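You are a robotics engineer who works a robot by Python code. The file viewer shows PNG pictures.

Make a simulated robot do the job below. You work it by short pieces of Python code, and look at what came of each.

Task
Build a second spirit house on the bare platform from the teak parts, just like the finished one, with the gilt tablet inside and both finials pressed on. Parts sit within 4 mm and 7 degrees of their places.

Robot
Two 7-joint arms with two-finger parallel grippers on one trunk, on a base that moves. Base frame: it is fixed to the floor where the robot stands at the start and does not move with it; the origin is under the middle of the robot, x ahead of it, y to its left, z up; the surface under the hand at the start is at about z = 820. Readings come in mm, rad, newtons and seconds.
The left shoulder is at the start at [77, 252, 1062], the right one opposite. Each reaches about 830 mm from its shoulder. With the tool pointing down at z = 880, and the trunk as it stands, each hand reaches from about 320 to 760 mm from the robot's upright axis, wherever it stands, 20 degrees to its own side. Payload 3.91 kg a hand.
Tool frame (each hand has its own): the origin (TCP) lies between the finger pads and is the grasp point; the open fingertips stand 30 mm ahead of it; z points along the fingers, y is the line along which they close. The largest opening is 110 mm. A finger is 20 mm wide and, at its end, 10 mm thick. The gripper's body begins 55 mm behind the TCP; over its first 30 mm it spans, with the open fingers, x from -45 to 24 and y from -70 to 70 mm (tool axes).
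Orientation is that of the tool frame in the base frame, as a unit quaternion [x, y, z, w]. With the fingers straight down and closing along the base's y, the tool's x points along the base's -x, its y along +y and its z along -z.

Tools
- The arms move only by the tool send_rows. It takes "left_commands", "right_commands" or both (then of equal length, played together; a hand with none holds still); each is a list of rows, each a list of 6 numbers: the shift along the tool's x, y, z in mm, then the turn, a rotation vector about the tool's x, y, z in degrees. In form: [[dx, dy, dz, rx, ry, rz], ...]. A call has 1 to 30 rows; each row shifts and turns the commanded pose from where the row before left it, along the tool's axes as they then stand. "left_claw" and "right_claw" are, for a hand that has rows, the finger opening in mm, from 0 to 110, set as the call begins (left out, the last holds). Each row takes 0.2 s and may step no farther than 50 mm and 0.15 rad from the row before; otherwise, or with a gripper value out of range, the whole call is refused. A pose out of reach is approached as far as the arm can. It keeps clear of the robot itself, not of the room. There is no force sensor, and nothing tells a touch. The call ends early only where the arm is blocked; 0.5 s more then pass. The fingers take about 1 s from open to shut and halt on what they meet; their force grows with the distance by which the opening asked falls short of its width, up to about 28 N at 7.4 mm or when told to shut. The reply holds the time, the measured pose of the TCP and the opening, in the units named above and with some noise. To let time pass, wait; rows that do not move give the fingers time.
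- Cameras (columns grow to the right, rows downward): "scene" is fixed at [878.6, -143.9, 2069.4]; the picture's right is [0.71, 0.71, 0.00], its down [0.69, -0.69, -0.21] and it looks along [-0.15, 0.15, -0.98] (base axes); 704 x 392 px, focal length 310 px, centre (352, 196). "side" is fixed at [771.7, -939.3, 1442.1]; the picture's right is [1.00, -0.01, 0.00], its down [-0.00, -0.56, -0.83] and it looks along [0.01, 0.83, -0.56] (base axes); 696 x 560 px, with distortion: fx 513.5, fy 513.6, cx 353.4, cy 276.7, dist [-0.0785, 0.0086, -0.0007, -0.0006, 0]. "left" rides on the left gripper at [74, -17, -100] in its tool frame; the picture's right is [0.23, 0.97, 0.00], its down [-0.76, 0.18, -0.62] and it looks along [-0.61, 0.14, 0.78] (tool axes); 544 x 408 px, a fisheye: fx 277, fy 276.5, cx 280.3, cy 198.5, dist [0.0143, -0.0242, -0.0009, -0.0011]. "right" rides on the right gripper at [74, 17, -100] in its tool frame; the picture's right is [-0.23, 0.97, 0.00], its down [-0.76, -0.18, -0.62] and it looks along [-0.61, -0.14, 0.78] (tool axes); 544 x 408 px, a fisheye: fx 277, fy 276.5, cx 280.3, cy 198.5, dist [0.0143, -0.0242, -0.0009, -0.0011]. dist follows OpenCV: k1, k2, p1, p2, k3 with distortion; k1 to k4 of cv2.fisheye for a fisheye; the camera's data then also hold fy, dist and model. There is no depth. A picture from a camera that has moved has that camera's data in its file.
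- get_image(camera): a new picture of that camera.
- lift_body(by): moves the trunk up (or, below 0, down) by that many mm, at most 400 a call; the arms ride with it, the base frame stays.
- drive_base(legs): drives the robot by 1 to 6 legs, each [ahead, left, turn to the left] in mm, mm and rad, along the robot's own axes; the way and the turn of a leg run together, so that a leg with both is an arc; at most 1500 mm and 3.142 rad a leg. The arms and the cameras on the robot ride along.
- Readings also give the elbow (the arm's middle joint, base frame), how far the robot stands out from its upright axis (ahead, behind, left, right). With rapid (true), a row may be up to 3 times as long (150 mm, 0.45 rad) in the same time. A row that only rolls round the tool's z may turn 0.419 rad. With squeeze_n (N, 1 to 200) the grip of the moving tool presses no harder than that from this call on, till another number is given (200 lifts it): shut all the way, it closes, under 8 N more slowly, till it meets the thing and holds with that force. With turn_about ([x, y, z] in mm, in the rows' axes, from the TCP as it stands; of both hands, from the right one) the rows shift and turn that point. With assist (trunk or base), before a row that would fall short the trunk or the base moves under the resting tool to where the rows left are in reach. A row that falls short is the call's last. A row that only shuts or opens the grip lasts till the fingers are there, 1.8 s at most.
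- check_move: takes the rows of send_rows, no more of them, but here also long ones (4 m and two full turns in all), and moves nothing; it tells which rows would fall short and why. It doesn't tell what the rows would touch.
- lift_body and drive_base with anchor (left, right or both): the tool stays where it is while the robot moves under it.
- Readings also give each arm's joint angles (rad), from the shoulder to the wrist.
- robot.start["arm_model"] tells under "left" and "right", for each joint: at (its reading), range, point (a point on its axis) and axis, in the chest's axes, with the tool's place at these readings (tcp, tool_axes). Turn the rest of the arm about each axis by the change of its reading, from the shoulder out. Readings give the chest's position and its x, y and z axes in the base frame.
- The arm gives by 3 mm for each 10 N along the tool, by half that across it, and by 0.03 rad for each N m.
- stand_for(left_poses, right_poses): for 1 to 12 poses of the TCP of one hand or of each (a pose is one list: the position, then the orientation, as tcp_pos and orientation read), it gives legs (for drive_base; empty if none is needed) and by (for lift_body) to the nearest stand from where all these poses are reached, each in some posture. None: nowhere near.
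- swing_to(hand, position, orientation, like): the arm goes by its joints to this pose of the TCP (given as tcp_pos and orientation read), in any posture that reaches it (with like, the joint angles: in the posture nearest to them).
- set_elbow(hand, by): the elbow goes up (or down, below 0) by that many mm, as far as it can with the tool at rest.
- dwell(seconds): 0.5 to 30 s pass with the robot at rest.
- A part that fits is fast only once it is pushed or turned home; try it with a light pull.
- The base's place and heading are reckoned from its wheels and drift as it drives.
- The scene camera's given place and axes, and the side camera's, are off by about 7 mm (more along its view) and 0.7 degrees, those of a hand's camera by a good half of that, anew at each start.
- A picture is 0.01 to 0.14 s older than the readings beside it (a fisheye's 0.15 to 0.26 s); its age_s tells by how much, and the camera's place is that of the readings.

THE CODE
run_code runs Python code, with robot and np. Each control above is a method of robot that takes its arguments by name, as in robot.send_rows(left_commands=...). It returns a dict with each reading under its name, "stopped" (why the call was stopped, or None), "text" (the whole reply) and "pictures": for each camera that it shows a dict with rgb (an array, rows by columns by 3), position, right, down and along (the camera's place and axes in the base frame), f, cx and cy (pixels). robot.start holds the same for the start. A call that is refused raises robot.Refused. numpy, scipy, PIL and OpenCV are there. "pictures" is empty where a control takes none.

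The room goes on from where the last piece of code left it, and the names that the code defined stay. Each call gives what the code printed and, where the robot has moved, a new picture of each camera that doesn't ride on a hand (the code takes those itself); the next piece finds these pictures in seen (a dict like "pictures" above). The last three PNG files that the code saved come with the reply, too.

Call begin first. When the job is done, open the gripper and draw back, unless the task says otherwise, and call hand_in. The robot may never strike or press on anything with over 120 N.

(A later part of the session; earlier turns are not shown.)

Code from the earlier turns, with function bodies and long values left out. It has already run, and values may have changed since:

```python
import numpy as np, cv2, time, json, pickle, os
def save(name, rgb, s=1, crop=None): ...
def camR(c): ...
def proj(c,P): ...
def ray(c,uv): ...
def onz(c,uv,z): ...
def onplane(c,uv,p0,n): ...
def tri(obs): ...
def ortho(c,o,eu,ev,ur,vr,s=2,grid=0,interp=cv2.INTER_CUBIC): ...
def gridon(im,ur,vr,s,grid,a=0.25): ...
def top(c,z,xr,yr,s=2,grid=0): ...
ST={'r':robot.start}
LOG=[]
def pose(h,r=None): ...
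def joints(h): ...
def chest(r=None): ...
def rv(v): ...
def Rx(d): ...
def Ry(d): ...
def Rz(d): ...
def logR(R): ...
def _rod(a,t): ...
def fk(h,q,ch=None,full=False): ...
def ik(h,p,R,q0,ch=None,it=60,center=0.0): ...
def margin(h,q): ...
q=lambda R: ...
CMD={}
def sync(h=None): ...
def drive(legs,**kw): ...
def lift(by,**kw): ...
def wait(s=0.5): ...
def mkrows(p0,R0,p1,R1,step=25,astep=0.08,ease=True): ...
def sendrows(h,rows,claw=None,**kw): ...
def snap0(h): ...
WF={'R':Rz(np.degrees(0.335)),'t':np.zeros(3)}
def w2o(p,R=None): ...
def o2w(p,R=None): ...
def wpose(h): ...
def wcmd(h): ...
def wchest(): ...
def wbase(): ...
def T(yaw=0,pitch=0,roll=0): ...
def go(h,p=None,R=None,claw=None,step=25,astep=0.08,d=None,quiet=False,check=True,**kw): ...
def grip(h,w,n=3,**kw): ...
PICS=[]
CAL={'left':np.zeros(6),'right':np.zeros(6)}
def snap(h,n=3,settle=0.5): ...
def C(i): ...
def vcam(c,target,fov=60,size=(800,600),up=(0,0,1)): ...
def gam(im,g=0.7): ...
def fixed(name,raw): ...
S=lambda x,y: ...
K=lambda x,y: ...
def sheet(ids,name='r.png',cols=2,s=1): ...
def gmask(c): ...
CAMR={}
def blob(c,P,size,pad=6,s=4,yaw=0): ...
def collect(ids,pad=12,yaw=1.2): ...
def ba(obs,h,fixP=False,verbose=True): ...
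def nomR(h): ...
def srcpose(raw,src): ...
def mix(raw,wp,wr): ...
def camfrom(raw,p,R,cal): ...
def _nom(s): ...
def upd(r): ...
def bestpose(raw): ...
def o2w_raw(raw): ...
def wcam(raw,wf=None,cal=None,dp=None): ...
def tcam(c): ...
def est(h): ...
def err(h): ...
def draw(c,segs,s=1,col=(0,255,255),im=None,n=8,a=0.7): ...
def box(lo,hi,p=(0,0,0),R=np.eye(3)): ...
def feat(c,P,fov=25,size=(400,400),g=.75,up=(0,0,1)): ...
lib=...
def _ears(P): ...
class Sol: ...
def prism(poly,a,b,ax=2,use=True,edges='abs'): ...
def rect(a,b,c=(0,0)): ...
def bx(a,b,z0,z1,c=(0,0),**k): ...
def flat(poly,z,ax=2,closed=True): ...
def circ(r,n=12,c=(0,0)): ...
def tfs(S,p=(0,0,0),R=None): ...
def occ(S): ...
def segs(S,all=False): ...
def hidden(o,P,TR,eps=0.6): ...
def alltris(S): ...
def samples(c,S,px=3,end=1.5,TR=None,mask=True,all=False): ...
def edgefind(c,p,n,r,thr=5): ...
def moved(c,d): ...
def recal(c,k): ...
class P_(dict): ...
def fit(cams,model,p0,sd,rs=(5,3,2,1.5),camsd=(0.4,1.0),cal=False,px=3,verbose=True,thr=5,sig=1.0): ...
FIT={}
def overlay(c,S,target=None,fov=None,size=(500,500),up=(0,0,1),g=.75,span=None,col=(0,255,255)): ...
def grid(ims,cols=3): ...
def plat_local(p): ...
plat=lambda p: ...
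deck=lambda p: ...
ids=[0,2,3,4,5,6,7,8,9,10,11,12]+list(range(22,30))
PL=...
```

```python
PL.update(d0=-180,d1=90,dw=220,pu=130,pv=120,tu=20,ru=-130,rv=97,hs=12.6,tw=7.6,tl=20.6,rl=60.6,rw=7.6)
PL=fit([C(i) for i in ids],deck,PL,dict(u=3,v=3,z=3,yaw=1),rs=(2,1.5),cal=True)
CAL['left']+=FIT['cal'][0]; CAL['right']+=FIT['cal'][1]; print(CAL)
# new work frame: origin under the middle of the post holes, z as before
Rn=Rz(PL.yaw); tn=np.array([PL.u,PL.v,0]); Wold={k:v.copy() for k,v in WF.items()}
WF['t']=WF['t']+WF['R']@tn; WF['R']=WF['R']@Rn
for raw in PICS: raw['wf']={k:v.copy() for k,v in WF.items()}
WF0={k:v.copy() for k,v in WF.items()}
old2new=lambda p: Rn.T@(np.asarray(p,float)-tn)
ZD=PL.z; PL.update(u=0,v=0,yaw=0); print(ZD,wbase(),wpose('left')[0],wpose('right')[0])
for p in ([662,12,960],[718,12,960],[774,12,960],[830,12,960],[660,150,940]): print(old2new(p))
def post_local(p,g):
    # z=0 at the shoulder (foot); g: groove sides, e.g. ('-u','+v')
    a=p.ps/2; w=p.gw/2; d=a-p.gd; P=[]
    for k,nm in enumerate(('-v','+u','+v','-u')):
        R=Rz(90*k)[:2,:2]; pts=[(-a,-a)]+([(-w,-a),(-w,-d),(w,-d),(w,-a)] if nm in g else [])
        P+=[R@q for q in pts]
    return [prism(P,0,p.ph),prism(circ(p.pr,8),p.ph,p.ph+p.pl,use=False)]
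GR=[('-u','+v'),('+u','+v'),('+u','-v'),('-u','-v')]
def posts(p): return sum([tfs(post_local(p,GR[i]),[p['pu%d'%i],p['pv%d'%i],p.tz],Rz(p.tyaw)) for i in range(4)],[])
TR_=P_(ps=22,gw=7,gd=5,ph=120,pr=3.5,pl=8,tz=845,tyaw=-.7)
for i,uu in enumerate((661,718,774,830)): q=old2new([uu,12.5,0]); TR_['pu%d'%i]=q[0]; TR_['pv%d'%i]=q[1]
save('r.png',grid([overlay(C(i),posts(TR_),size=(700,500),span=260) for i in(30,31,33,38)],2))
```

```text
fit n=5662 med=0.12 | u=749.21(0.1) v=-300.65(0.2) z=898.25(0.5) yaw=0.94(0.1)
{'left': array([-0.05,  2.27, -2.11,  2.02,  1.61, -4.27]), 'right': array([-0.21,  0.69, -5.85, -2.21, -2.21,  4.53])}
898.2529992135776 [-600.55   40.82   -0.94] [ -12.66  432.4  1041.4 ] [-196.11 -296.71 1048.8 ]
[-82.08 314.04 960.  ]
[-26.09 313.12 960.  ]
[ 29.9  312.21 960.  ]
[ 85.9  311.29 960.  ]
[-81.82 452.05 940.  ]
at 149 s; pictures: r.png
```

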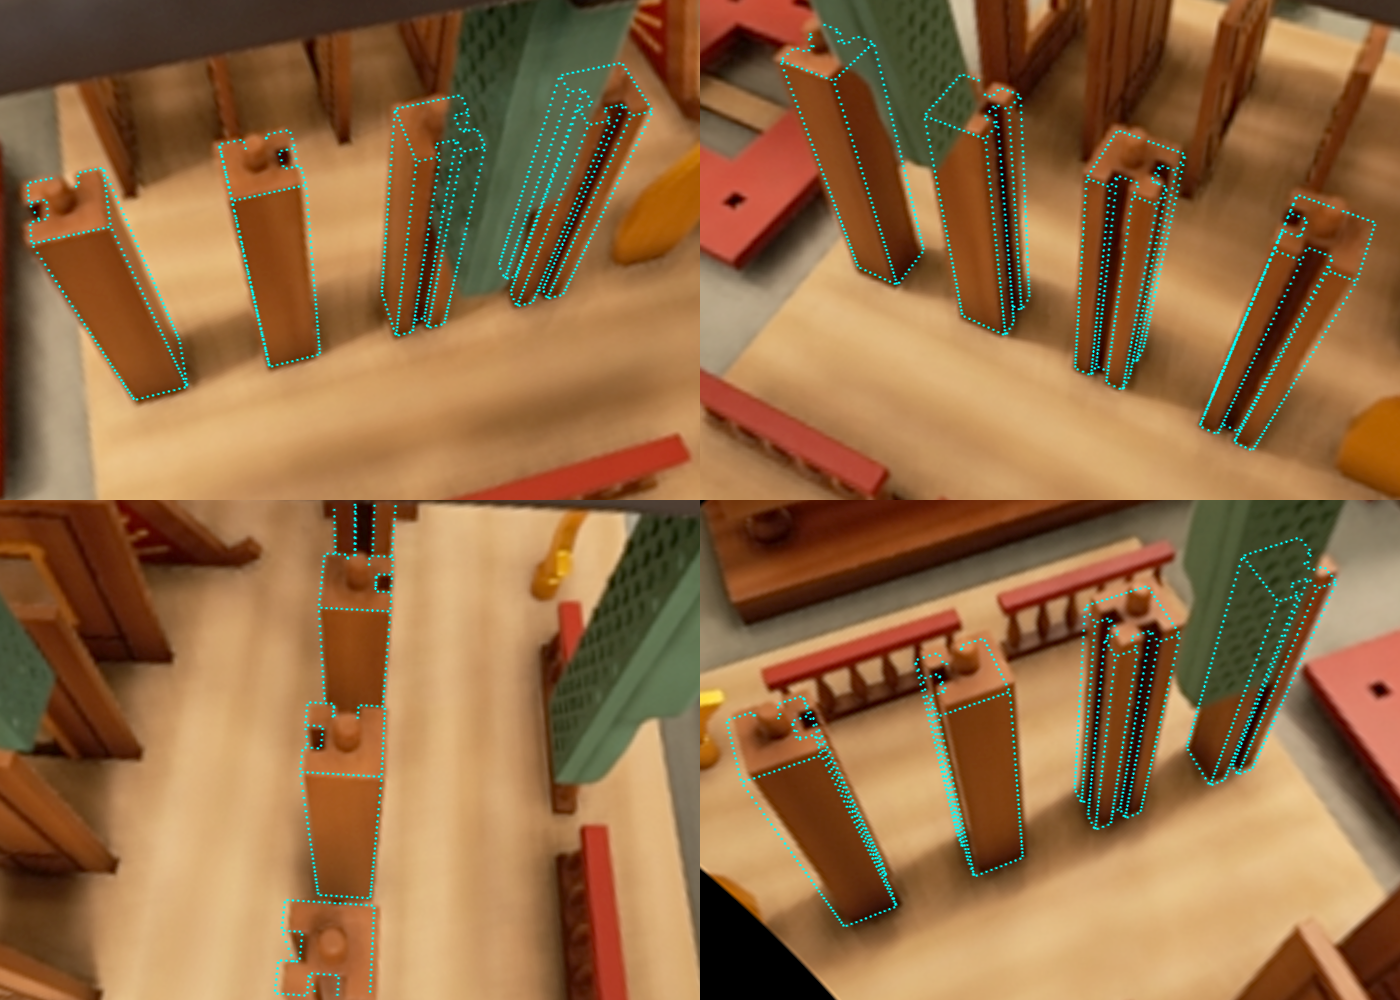

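```python
tids=list(range(30,39))+[1]
sdp=dict(ps=1,gw=1,gd=1,ph=3,tz=3,tyaw=1,**{k+str(i):3 for k in('pu','pv') for i in range(4)})
TR_=fit([C(i) for i in tids],posts,TR_,sdp,rs=(3,2,1.5,1.2))
print(np.c_[tids,FIT['dp']])
def trayv(i,u,vr=(360,560),zr=(830,980),s=3): return gam(ortho(C(i),[u,0,0],[0,1,0],[0,0,1],vr,zr,s,10),.7)
save('r.png',np.vstack([gam(top(C(i),TR_.tz,(-130,270),(180,570),2,20),.7) for i in (34,)]))
save('l.png',gam(top(C(37),950,(-100,270),(360,560),3,20),.7))
```

```text
fit n=3530 med=0.19 | ps=21.67(0.0) gw=6.80(0.1) gd=4.82(0.1) ph=124.50(0.4) tz=842.50(0.5) tyaw=-0.37(0.2) pu0=-84.05(0.2) pu1=-28.00(0.2) pu2=28.06(0.2) pu3=84.18(0.2) pv0=312.88(0.2) pv1=312.65(0.2) pv2=312.34(0.1) pv3=312.00(0.2)
[[30.   -0.48 -0.06  0.06 -0.1   0.48  0.05]
 [31.   -0.51 -0.09 -0.11 -0.07  0.61 -0.11]
 [32.    0.43 -0.3  -0.34 -0.04 -0.12  0.28]
 [33.   -0.22  0.05  0.14  0.16  0.07  0.04]
 [34.   -0.44 -0.21  0.01  0.05  0.35  0.02]
 [35.    0.35  0.39  0.37  0.48  0.04 -0.11]
 [36.    0.13 -0.15  0.18 -0.46  0.06 -0.05]
 [37.    0.07  0.05 -0.13 -0.15  0.19 -0.14]
 [38.    0.39  0.37 -0.32  0.13 -0.57  0.5 ]
 [ 1.    0.39 -0.01  0.18  0.06 -0.46  0.05]]
at 149 s; pictures: r.png, l.png
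```

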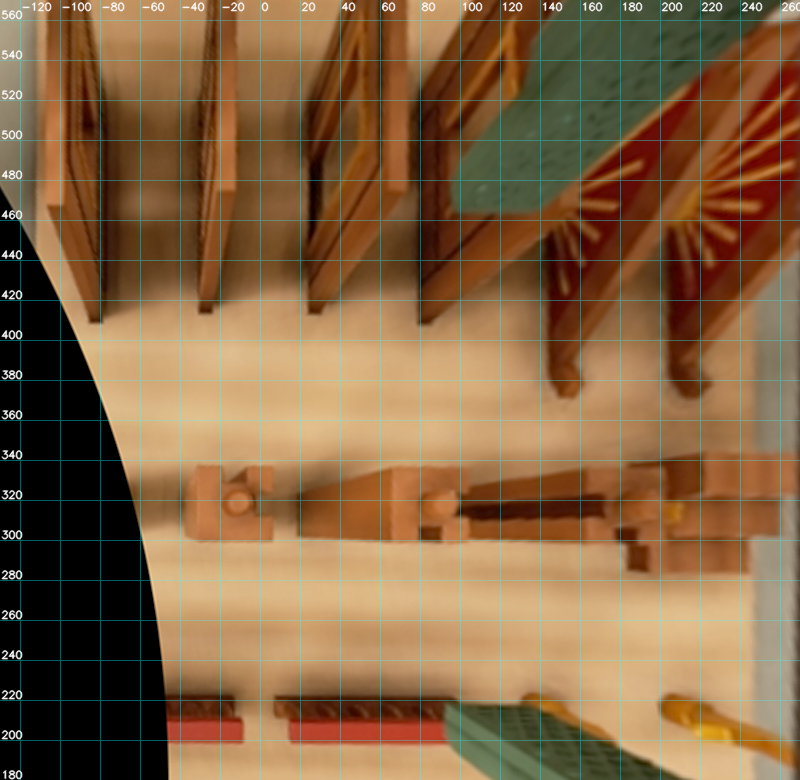

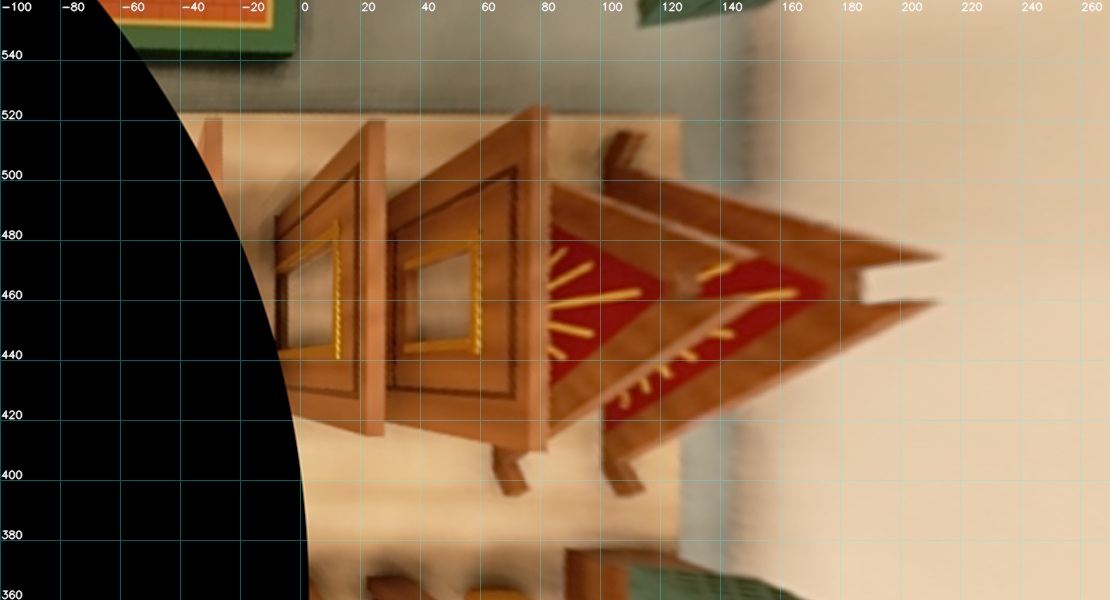

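```python
def walls(p): return [bx(p.wt,p.w1 if i in(0,3) else p.w2,p.tz,p.wz,edges='bs').tf([p['wu%d'%i],p['wv%d'%i],0],Rz(p.tyaw)) for i in range(4)]
TR_.update(wt=6,w1=116,w2=106,wz=950,**{'wu%d'%i:u for i,u in enumerate((-83,-27,28,83))},**{'wv%d'%i:467.5 for i in range(4)})
sdw=dict(wt=1,w1=2,w2=2,wz=3,**{k+str(i):3 for k in('wu','wv') for i in range(4)})
TR_=fit([C(i) for i in tids],lambda p:walls(p)+posts(p),TR_,sdw,rs=(3,2,1.5,1.2))
save('r.png',grid([overlay(FIT['cams'][j],walls(TR_),size=(500,400),span=260) for j in(2,6,8)],3))
save('l.png',np.hstack([trayv(37,204,(360,570),(830,980),3.3),trayv(32,144,(360,570),(830,980),3.3)]))
```

```text
fit n=6297 med=0.19 | wt=6.00(0.1) w1=116.99(0.2) w2=106.88(0.2) wz=947.04(0.2) wu0=-83.25(0.1) wu1=-28.28(0.1) wu2=26.97(0.1) wu3=82.15(0.1) wv0=468.15(0.2) wv1=467.70(0.2) wv2=467.48(0.2) wv3=467.26(0.2)
at 149 s; pictures: r.png, l.png
```

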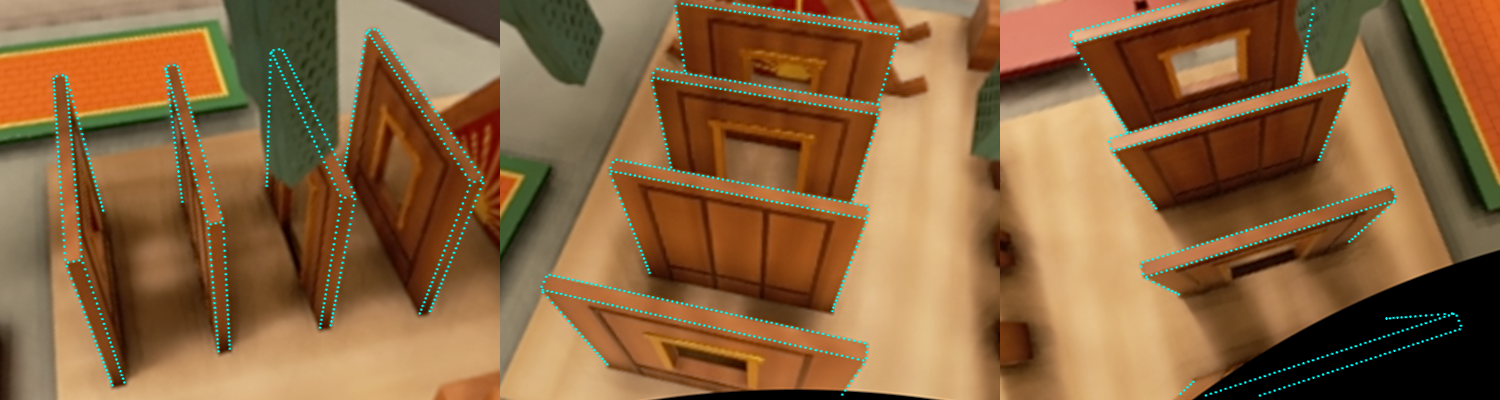

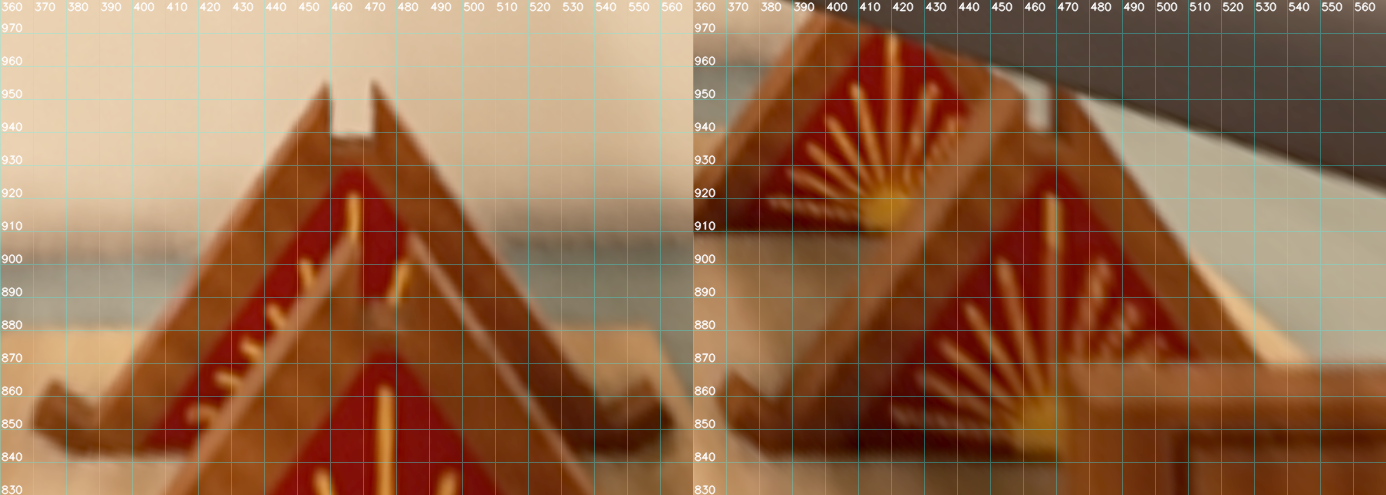

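```python
go('left',[-120,400,1060],T(90),quiet=True)
def shoulder(h): return o2w(fk(h,joints(h),full=True)[2][1])
CH=[]
def logch():
    p,R=wchest(); b=wbase(); Rb=Rz(b[2]); CH.append((Rb.T@(p-[b[0],b[1],0]),Rb.T@R)); print(CH[-1][0],np.degrees(np.arcsin(-R[2,0])),shoulder('left'),wpose('left')[0],ST['r']['stands out'])
logch()
for by in(60,60,60): lift(by); logch()
```

```text
[  58.03   -0.29 1071.9 ] 32.303230037603896 [-521.14  291.24 1061.21] [-120.47  401.52 1059.7 ] [546.0, 312.0, 603.0, 615.0]
lift None [274.5, -190.2, 1128.1] [0.8314, 0.2881, -0.475] [-385.0, 129.0]
[  48.64   -0.2  1128.1 ] 28.359350028157476 [-529.84  291.47 1118.6 ] [-119.37  400.16 1118.8 ] [547.0, 297.0, 599.0, 612.0]
lift None [256.8, -196.4, 1191.1] [0.8781, 0.3043, -0.3692] [-445.0, 69.0]
[  29.79   -0.2  1191.1 ] 21.666287675384922 [-547.6   291.72 1183.72] [-120.31  400.5  1178.9 ] [547.0, 280.0, 593.0, 607.0]
lift None [220.7, -208.8, 1255.0] [0.9319, 0.3229, -0.1654] [-505.0, 9.0]
[  -8.29   -0.08 1255.  ] 9.52047206300992 [-584.63  292.49 1251.69] [-118.49  401.11 1237.8 ] [548.0, 280.0, 573.0, 594.0]
at 158 s; pictures: scene, side
```

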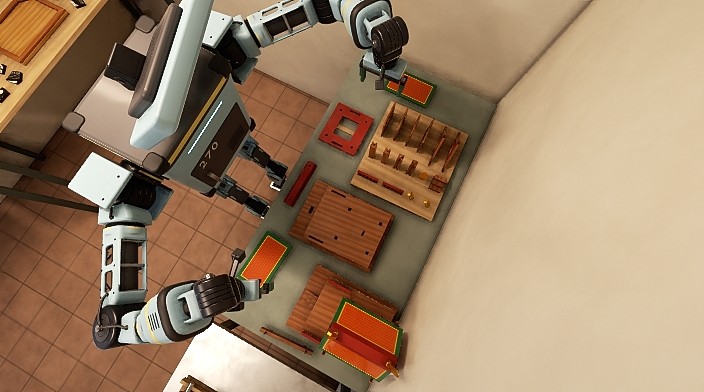

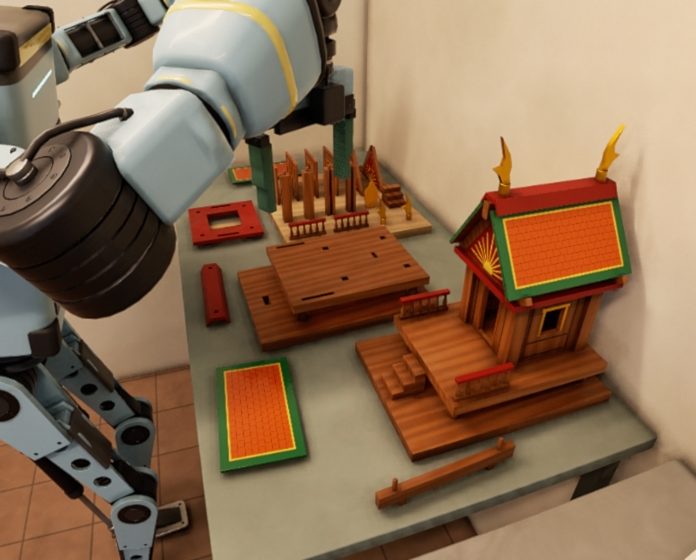

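```python
def driveto(u,v,hd,turn_first=True,**kw):
    b=wbase(); dh=np.radians(hd-b[2]); d=np.array([u-b[0],v-b[1],0])
    legs=[]
    if turn_first:
        if abs(dh)>.01: legs.append([0,0,dh])
        d=Rz(-hd)@d
        if np.linalg.norm(d)>3: legs.append([d[0],d[1],0])
    else:
        d=Rz(-b[2])@d
        if np.linalg.norm(d)>3: legs.append([d[0],d[1],0])
        if abs(dh)>.01: legs.append([0,0,dh])
    r=drive(legs,**kw); print('base',wbase()); return r
lift(-100); logch()
driveto(-545,20,-15)
go('right',[-300,-380,1020],T(-215,-10)); c=snap('right')
save('r.png',gam(vcam(c,[-450,0,830],80,(800,600))['rgb'],.7))
```

```text
lift None [268.0, -192.0, 1152.0] [0.8479, 0.2939, -0.4412] [-405.0, 109.0]
[  41.91    0.24 1152.  ] 26.180470948357623 [-536.21  292.01 1143.2 ] [-119.7   399.85 1140.5 ] [546.0, 289.0, 598.0, 611.0]
drive None [287.5, -209.2, 0.081] chest [330.3, -204.0, 1150.1]
base [-546.26   17.51  -15.49]
r at [-300.18 -378.38 1020.9 ] err [-0.33  1.43  0.48] [0.07 0.12 0.07] open 110.0 q [ 2.02  1.35 -1.36  2.48 -1.57  1.69  1.46]
at 169 s; pictures: scene, side, r.png
```

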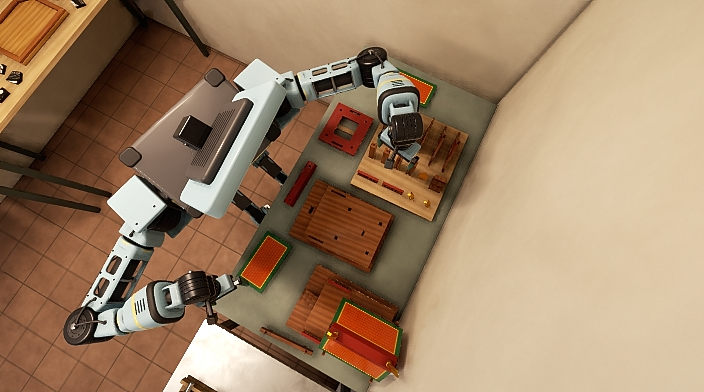

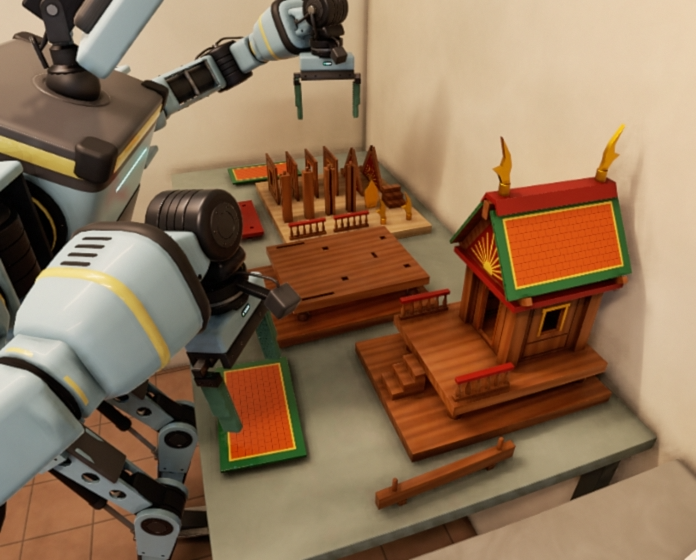

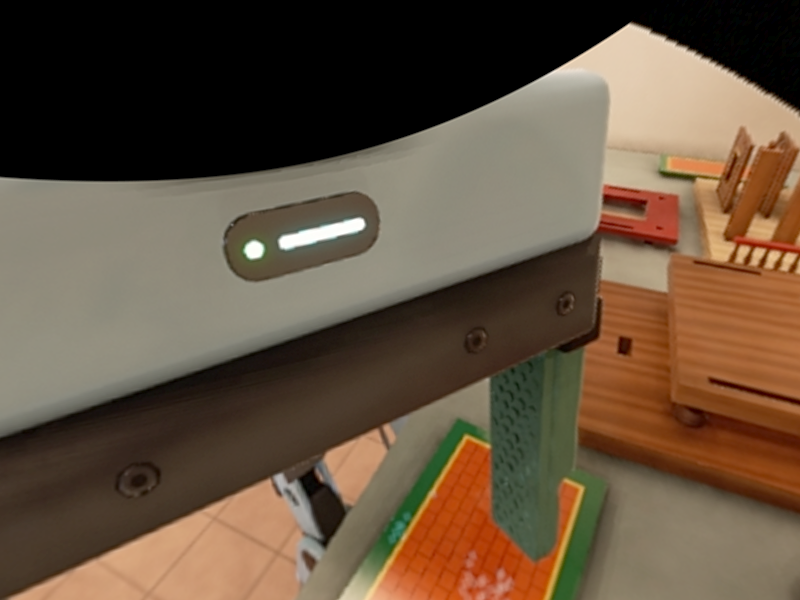

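```python
go('right',[-260,-330,1040],T(-250,0),quiet=True)
driveto(-497,20,-15.5)
print(wpose('left')[0],wpose('right')[0],shoulder('left'),shoulder('right'))
go('right',[-150,-120,990],T(-290,15)); a=snap('right')
go('left',[-130,100,1040],T(-20,0)); b=snap('left')
sheet([a['id'],b['id']])
```

```text
drive None [330.3, -190.1, 0.082] chest [367.1, -186.7, 1168.4]
base [-499.5    20.71  -15.43]
[  56.91  247.67 1141.3 ] [-212.86 -325.82 1040.3 ] [-378.41  249.04 1160.23] [-514.05 -236.37 1160.08]
r at [-149.56 -120.03  990.3 ] err [0.33 0.04 0.42] [ 0.07 -0.17 -0.17] open 110.0 q [ 2.8   0.28 -2.32  2.18 -1.02  0.58  3.02]
l at [-127.79  101.19 1038.9 ] err [ 1.76  0.69 -0.41] [-0.02 -0.26 -0.11] open 110.3 q [ 2.14  0.84 -1.42  2.38 -1.34  1.68 -1.67]
at 183 s; pictures: scene, side, r.png
```

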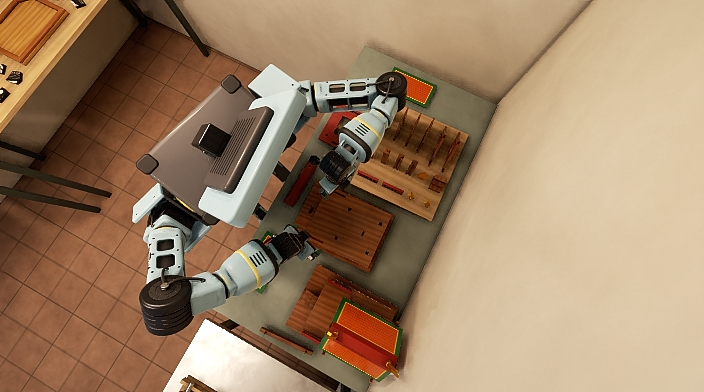

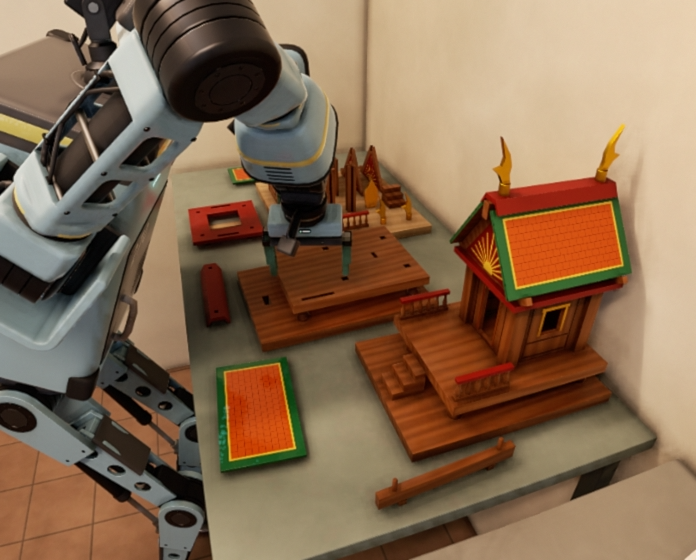

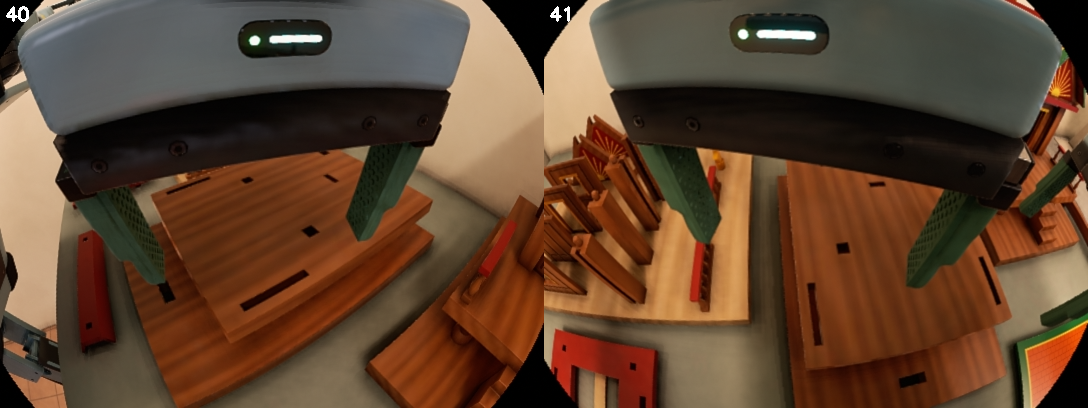

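```python
EP={'first':39}
def localize(ids,S,rs=(8,5,3,2,1.5),sd=8,apply=True):
    o=np.array([0,150,0.])
    m=lambda p: tfs(tfs(S,-o),o+[p.u,p.v,p.z],Rz(p.yaw))
    p=fit([C(i) for i in ids],m,P_(u=0,v=0,z=0,yaw=0),dict(u=sd,v=sd,yaw=1.5,z=.5),rs=rs)
    if apply:
        R=Rz(p.yaw); t=o+[p.u,p.v,0]-R@o
        WF['t']=WF['t']+WF['R']@t; WF['R']=WF['R']@R
        for raw in PICS[EP['first']:]: raw['wf']={k:v.copy() for k,v in WF.items()}
    return p
PL.update(b0=-243,b1=100,bw=246,bz=-60,su=-208)
localize([40,41],deck(PL)+posts(TR_)+walls(TR_))
print(wbase())
save('r.png',np.hstack([gam(top(C(i),838,(-270,-150),(-140,140),2.5,10),.7) for i in (40,41,0)]))
```

```text
fit n=1064 med=0.17 | u=0.57(0.3) v=-4.36(0.3) yaw=-0.50(0.1) z=0.01(0.3)
[-498.75   20.77  -14.94]
at 183 s; pictures: r.png
```

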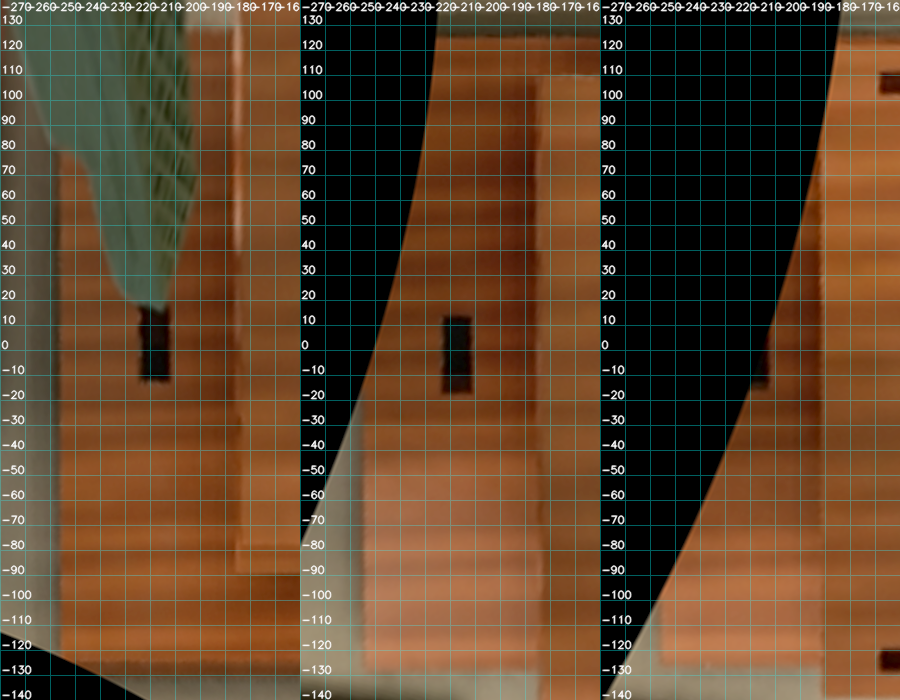

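```python
PL.update(bz=-56,b0=-245,bw=250,b1=100,su=-208,sw=12,sl=30)
PL=fit([C(i) for i in (40,41,0,6,7,8,27,28,4)],plat,PL,dict(bz=3,b0=3,bw=3,su=3,sw=1,sl=1),rs=(4,3,2,1.5))
go('right',[-220,-260,1020],T(-280,10),quiet=True)
L=[]
go('left',[-50,200,1050],T(20,0),quiet=True)
for p,R in [([20,215,1000],T(0,10)),([150,200,1000],T(60,10)),([170,250,1010],T(90,15)),([165,240,975],T(90,30))]:
    try:
        go('left',p,R,quiet=True); L.append(snap('left')['id']); print(L[-1],*err('left'))
    except RuntimeError as e: print(e)
save('r.png',grid([feat(C(L[0]),[100,215,870],70,(750,550)),feat(C(L[1]),[170,260,870],60,(750,550)),feat(C(L[2]),[170,280,870],60,(750,550)),feat(C(L[3]),[170,280,870],65,(750,550))],2))
```

```text
fit n=3204 med=0.14 | bz=-55.56(0.2) b0=-244.75(0.2) bw=249.23(0.2) su=-207.50(0.3) sw=11.73(0.5) sl=30.32(0.7)
42 [ 0.96  0.7  -0.67] [0.23 0.08 0.21]
43 [ 1.3   0.62 -0.1 ] [-0.05  0.1  -0.17]
44 [ 0.96  1.12 -0.05] [-0.03 -0.09 -0.09]
45 [ 1.31  0.46 -1.29] [ 0.19 -0.18 -0.1 ]
at 198 s; pictures: scene, side, r.png
```

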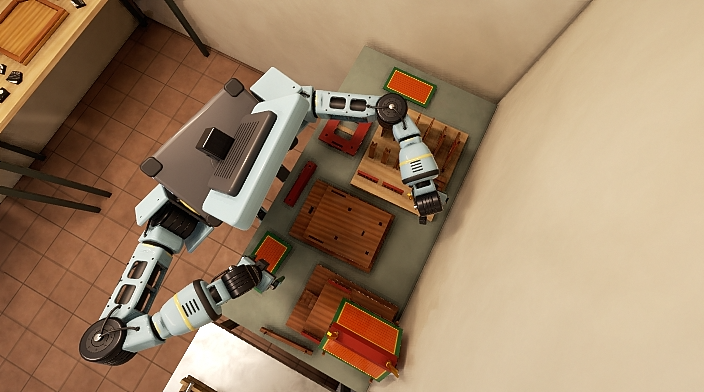

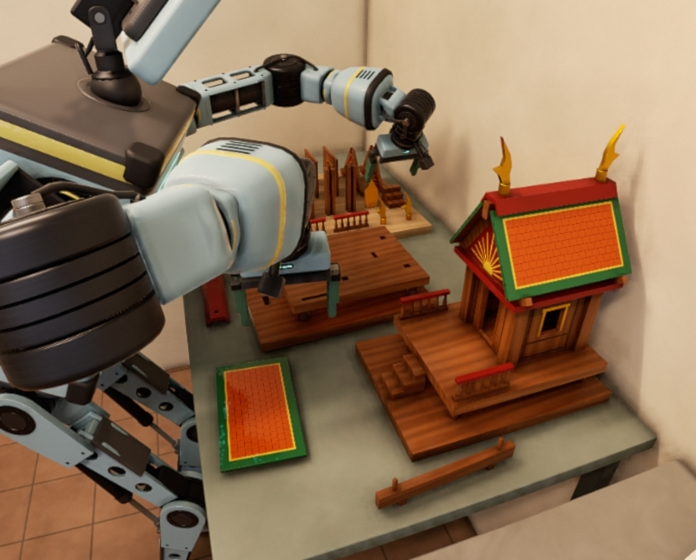

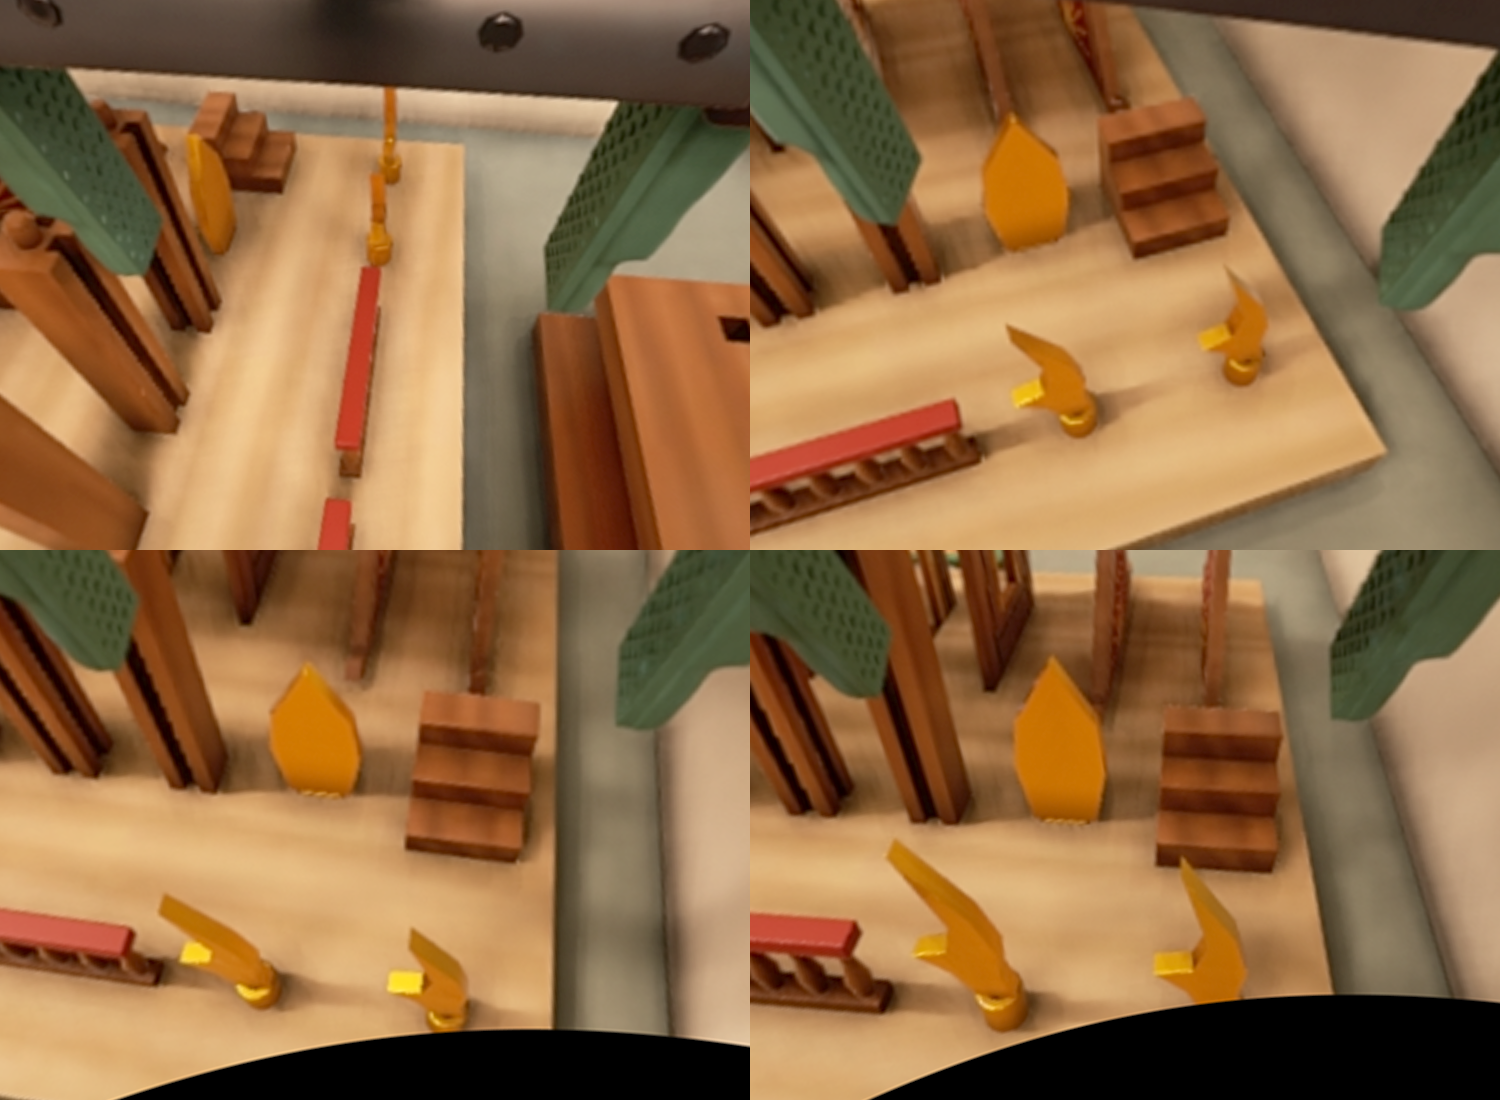

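```python
def fv(i,v,ur,zr=(830,930),s=4): return gam(ortho(C(i),[0,v,0],[1,0,0],[0,0,1],ur,zr,s,10),.7)
a=np.hstack([fv(45,308.5,(110,240)),fv(43,214,(105,235),s=4)[:,:520]])
b=gam(top(C(44),842.5,(-20,240),(180,350),4,10),.7)
save('r.png',np.vstack([a,b[:,:1040]]))
save('l.png',np.vstack([fv(40,213,(-120,140),(830,900)),fv(31,213,(-120,140),(830,900))]))
```

```text
at 198 s; pictures: r.png, l.png
```

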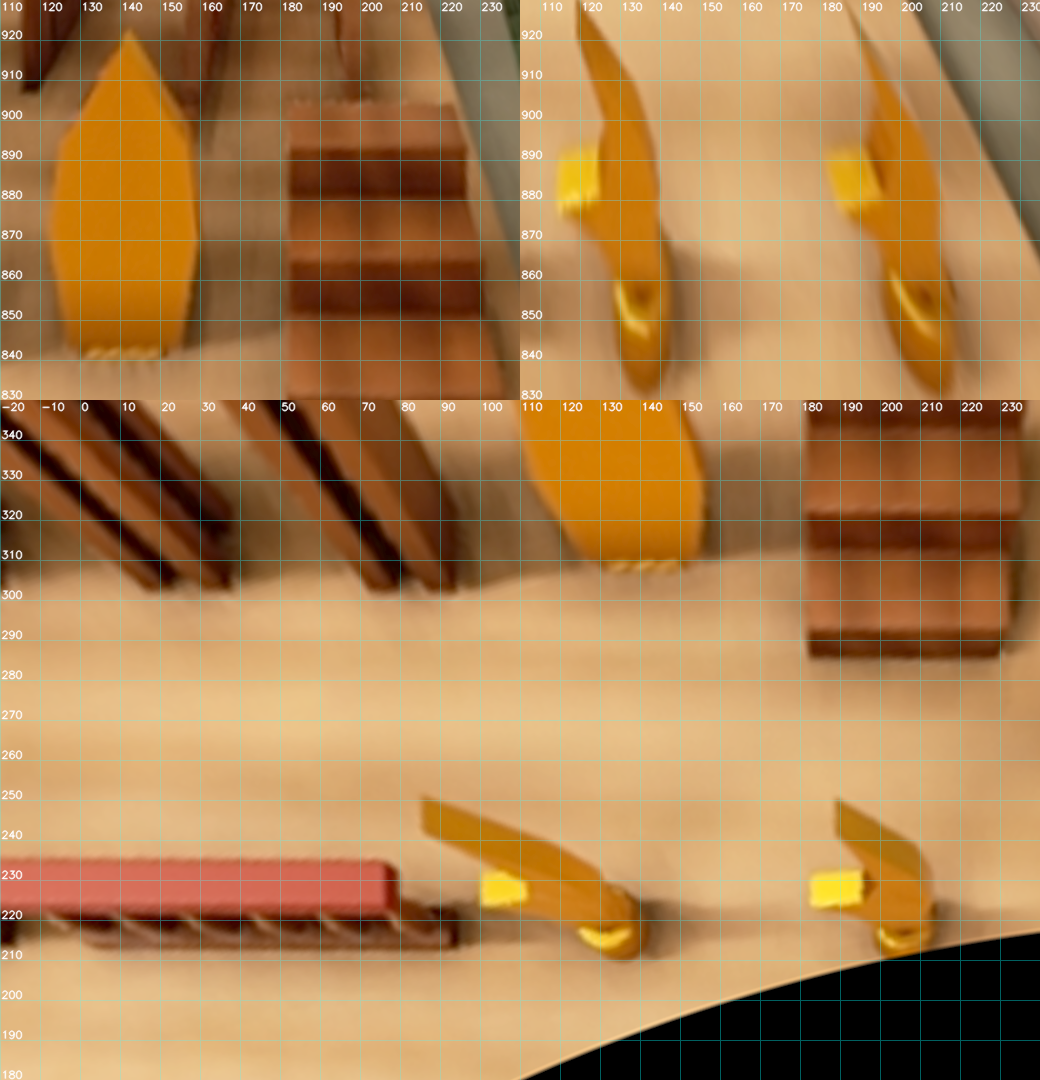

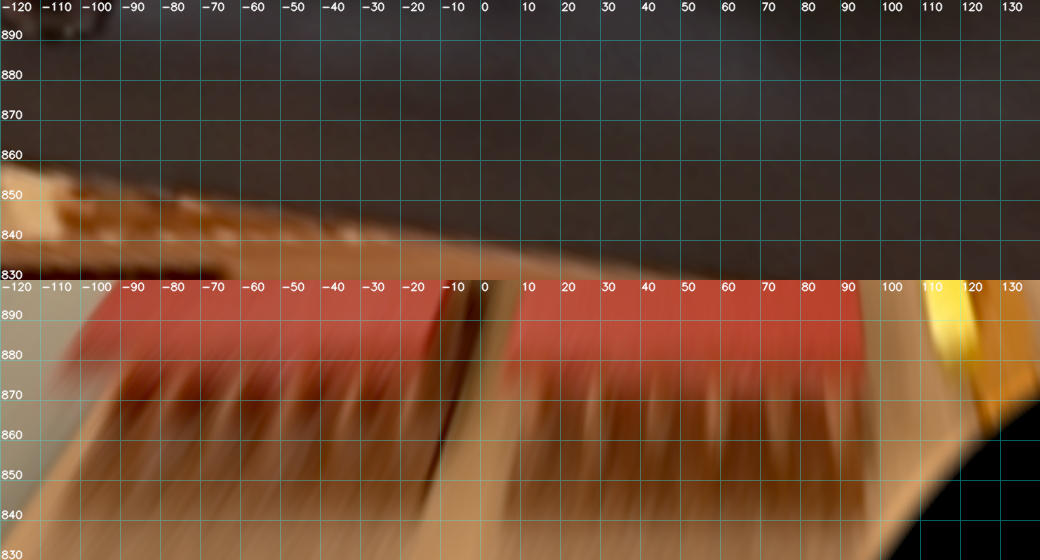

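```python
def tablet_local(p):  # face normal along local y
    return [prism([(-p.ta,0),(p.ta,0),(p.tb,p.tbz),(p.tc,p.tcz),(0,p.th),(-p.tc,p.tcz),(-p.tb,p.tbz)],-p.tt/2,p.tt/2,ax=1)]
def stairs_local(p):  # rises toward local +y, width along x
    d=p.sd; h=p.sh; y=-1.5*d
    return [prism([(y,0),(y+3*d,0),(y+3*d,3*h),(y+2*d,3*h),(y+2*d,2*h),(y+d,2*h),(y+d,h),(y,h)],-p.sW/2,p.sW/2,ax=0)]
def rail_local(p):
    return [bx(p.rL,p.rW,p.rH-p.rT,p.rH),bx(p.rL2,p.rW2,0,p.rB)]
def small(p):
    return tfs(tablet_local(p),[p.tu,p.tv,p.tz],Rz(p.tyaw))+tfs(stairs_local(p),[p.su,p.sv,p.tz],Rz(p.tyaw))+sum([tfs(rail_local(p),[p['ru%d'%i],p['rv%d'%i],p.tz],Rz(p.tyaw)) for i in(0,1)],[])
def tray(p): return [prism([(p.t0,p.t2),(p.t1,p.t2),(p.t1,p.t3),(p.t0,p.t3)],p.tz-22,p.tz,edges='b').tf([0,0,0],Rz(p.tyaw))]
TR_.update(ta=14,tb=18,tbz=28,tc=15.5,tcz=50,th=73,tt=7,tu=141,tv=311.7,sd=17,sh=14,sW=48,su=206,sv=311.5,rL=88,rW=9,rH=44,rT=6,rL2=88,rW2=8,rB=5,ru0=-58,ru1=51,rv0=218.5,rv1=218,t0=-117,t1=244,t2=176,t3=555)
allids=[30,31,32,33,34,35,36,37,38,41,42,43,44,45]
sds=dict(ta=2,tb=2,tbz=4,tc=2,tcz=4,th=3,tt=1,tu=2,tv=2,sd=1,sh=1,sW=2,su=2,sv=2,rL=2,rW=1,rH=3,rT=1,rL2=2,rW2=1,rB=1,ru0=3,ru1=3,rv0=2,rv1=2,t0=4,t1=4,t2=4,t3=6)
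TR_=fit([C(i) for i in allids],lambda p:small(p)+tray(p)+posts(p)+walls(p),TR_,sds,rs=(4,3,2,1.5,1.2),px=4)
cs=dict(zip(allids,FIT['cams']))
save('r.png',grid([overlay(cs[45],small(TR_),[170,311,870],span=150,size=(520,420)),overlay(cs[42],small(TR_),[100,260,870],span=220,size=(520,420)),overlay(cs[38],small(TR_),[0,218,860],span=230,size=(520,420))]))
```

```text
fit n=11064 med=0.17 | ta=13.86(0.4) tb=18.61(0.3) tbz=28.25(2.0) tc=16.16(0.4) tcz=50.77(0.8) th=77.33(0.5) tt=6.40(0.3) tu=141.32(0.1) tv=311.59(0.2) sd=17.87(0.1) sh=14.13(0.1) sW=47.29(0.2) su=206.24(0.1) sv=311.38(0.1) rL=89.60(0.3) rW=9.50(0.1) rH=40.17(0.1) rT=0.15(0.1) rL2=89.75(0.4) rW2=10.20(0.1) rB=0.82(0.2) ru0=-59.24(0.2) ru1=50.52(0.2) rv0=217.85(0.1) rv1=217.24(0.1) t0=-116.09(0.1) t1=244.22(0.1) t2=176.57(0.5) t3=548.19(0.3)
at 198 s; pictures: r.png
```

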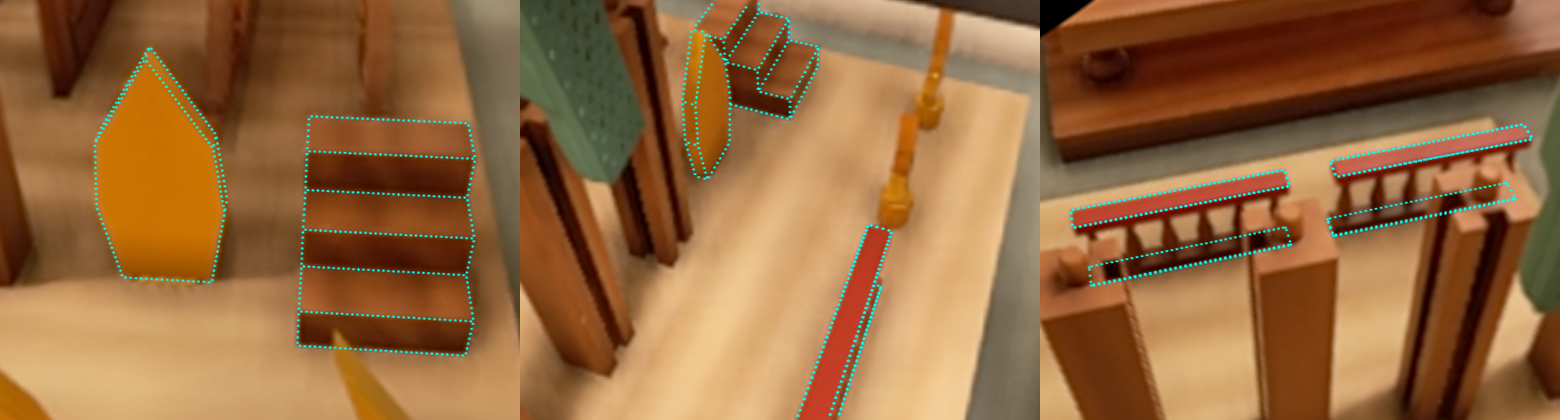

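```python
lib = r'''
def moved(c,d):
    e=dict(c); R=rv(d[3:6]/1000); o=c.get('tp',c['position']); e['position']=o+d[:3]+R@(c['position']-o)
    for k in('right','down','along'): e[k]=R@c[k]
    if 'tp' in c: e['tp']=o+d[:3]; e['tR']=R@c['tR']
    return e
def trim(h,g=0.35):
    "fold part of the reading error into the tracked command"
    e,a=err(h); p,R=wcmd(h); CMD[h]=w2o(p+g*e,rv(np.radians(a)*g)@R)
def mv(h,p=None,R=None,**kw):
    kw.setdefault('quiet',True); r=go(h,p,R,**kw); trim(h); return r
def bigq(h): print(h[0],'q',joints(h),'elbow',o2w(ST['r'][h+'_elbow']))
def poseparams(p,P0,R0,about=(0,0,0)):
    R=rv(np.radians([p.rx,p.ry,p.rz]))@R0; a=np.asarray(about,float)
    return P0+R0@a+[p.x,p.y,p.z]-R@a,R
Z6=dict(x=0,y=0,z=0,rx=0,ry=0,rz=0)
def fitpart(cams,loc,P0,R0,env,sd=(1.5,1.5,1.5,.7,.7,.7),about=(0,0,0),rs=(4,2.5,1.5,1.2),camsd=(.5,1),verbose=True,px=3):
    P0=np.asarray(P0,float)
    m=lambda p: tfs(loc,*poseparams(p,P0,R0,about))+env
    p=fit(cams,m,P_(Z6),{k:s for k,s in zip(Z6,sd) if s>0},rs=rs,camsd=camsd,verbose=verbose,px=px)
    return poseparams(p,P0,R0,about)
def fingers(h,w=None,pR=None):
    p,R=pR or est(h); w=(ST['r'][h+'_opening'] if w is None else w)/2; S=[]
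    for s in(-1,1): S.append(prism([(s*w,30),(s*(w+10),30),(s*(w+10),2),(s*(w+16),-2),(s*(w+20),-55),(s*w,-55)],-10,10,ax=0,use=False))
    S.append(prism(rect(69,140,(-10.5,0)),-140,-55,use=False))
    return tfs(S,p,R)
ENV={}
def env(*skip): return sum([v for k,v in ENV.items() if k not in skip],[])
PART={}   # name -> (local solids, p, R)
def setpart(n,loc,p,R): PART[n]=(loc,np.array(p,float),R); ENV[n]=tfs(loc,p,R)
HELD={}
def rel(tp,tR,p,R): return tR.T@(p-tp),tR.T@R
def heldpose(h,pR=None):
    tp,tR=pR or est(h); n,p,R=HELD[h]; return tp+tR@p,tR@R
def toolfor(h,p,R):
    n,pr,Rr=HELD[h]; tR=R@Rr.T; return np.asarray(p,float)-tR@pr,tR
def deg(R): return np.degrees(logR(R))
def saveall():
    pickle.dump(dict(CAL=CAL,CAMR=CAMR,WF=WF,PL=dict(PL),TR=dict(TR_),HELD=HELD,LOG=LOG,poses={k:v[1:] for k,v in PART.items()}),open('/workdir/state.pkl','wb'))
'''
open('/workdir/lib7.py','w').write(lib); exec(lib)
TR_.update(ps=22,gw=7,gd=5,rT=5,rB=4,rH=42,rW=9,rW2=9)
RT=Rz(TR_.tyaw); TZ=TR_.tz
ENV['plat']=plat(PL); ENV['tray']=tray(TR_)
for i in range(4):
    setpart('post%d'%i,post_local(P_({**TR_,'ps':21.8}),GR[i]),[TR_['pu%d'%i],TR_['pv%d'%i],TZ],RT)
    w=117 if i in(0,3) else 107
    setpart('wall%d'%i,[bx(6,w,-104,0,edges='bs')],[TR_['wu%d'%i],TR_['wv%d'%i],TR_.wz],RT)
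setpart('tablet',tablet_local(TR_),[TR_.tu,TR_.tv,TZ],RT); setpart('stairs',stairs_local(TR_),[TR_.su,TR_.sv,TZ],RT)
for i in(0,1): setpart('rail%d'%i,occ(rail_local(TR_)),[TR_['ru%d'%i],TR_['rv%d'%i],TZ],RT)
mv('left',[130,240,1040],T(60,10)); mv('left',[84,312,1030],RT@T(0),claw=50); bigq('left')
mv('right',[-140,-160,990],T(-300,42)); bigq('right')
a=snap('left'); b=snap('right')
sheet([a['id'],b['id']],s=1.3)
```

```text
l q [ 2.25  1.2  -1.62  1.69 -1.47  1.72 -2.39] elbow [-154.51  497.83 1170.6 ]
r q [ 2.88  0.58 -2.56  2.35 -1.18  0.1   3.03] elbow [-343.   -457.48 1334.3 ]
at 208 s; pictures: scene, side, r.png
```

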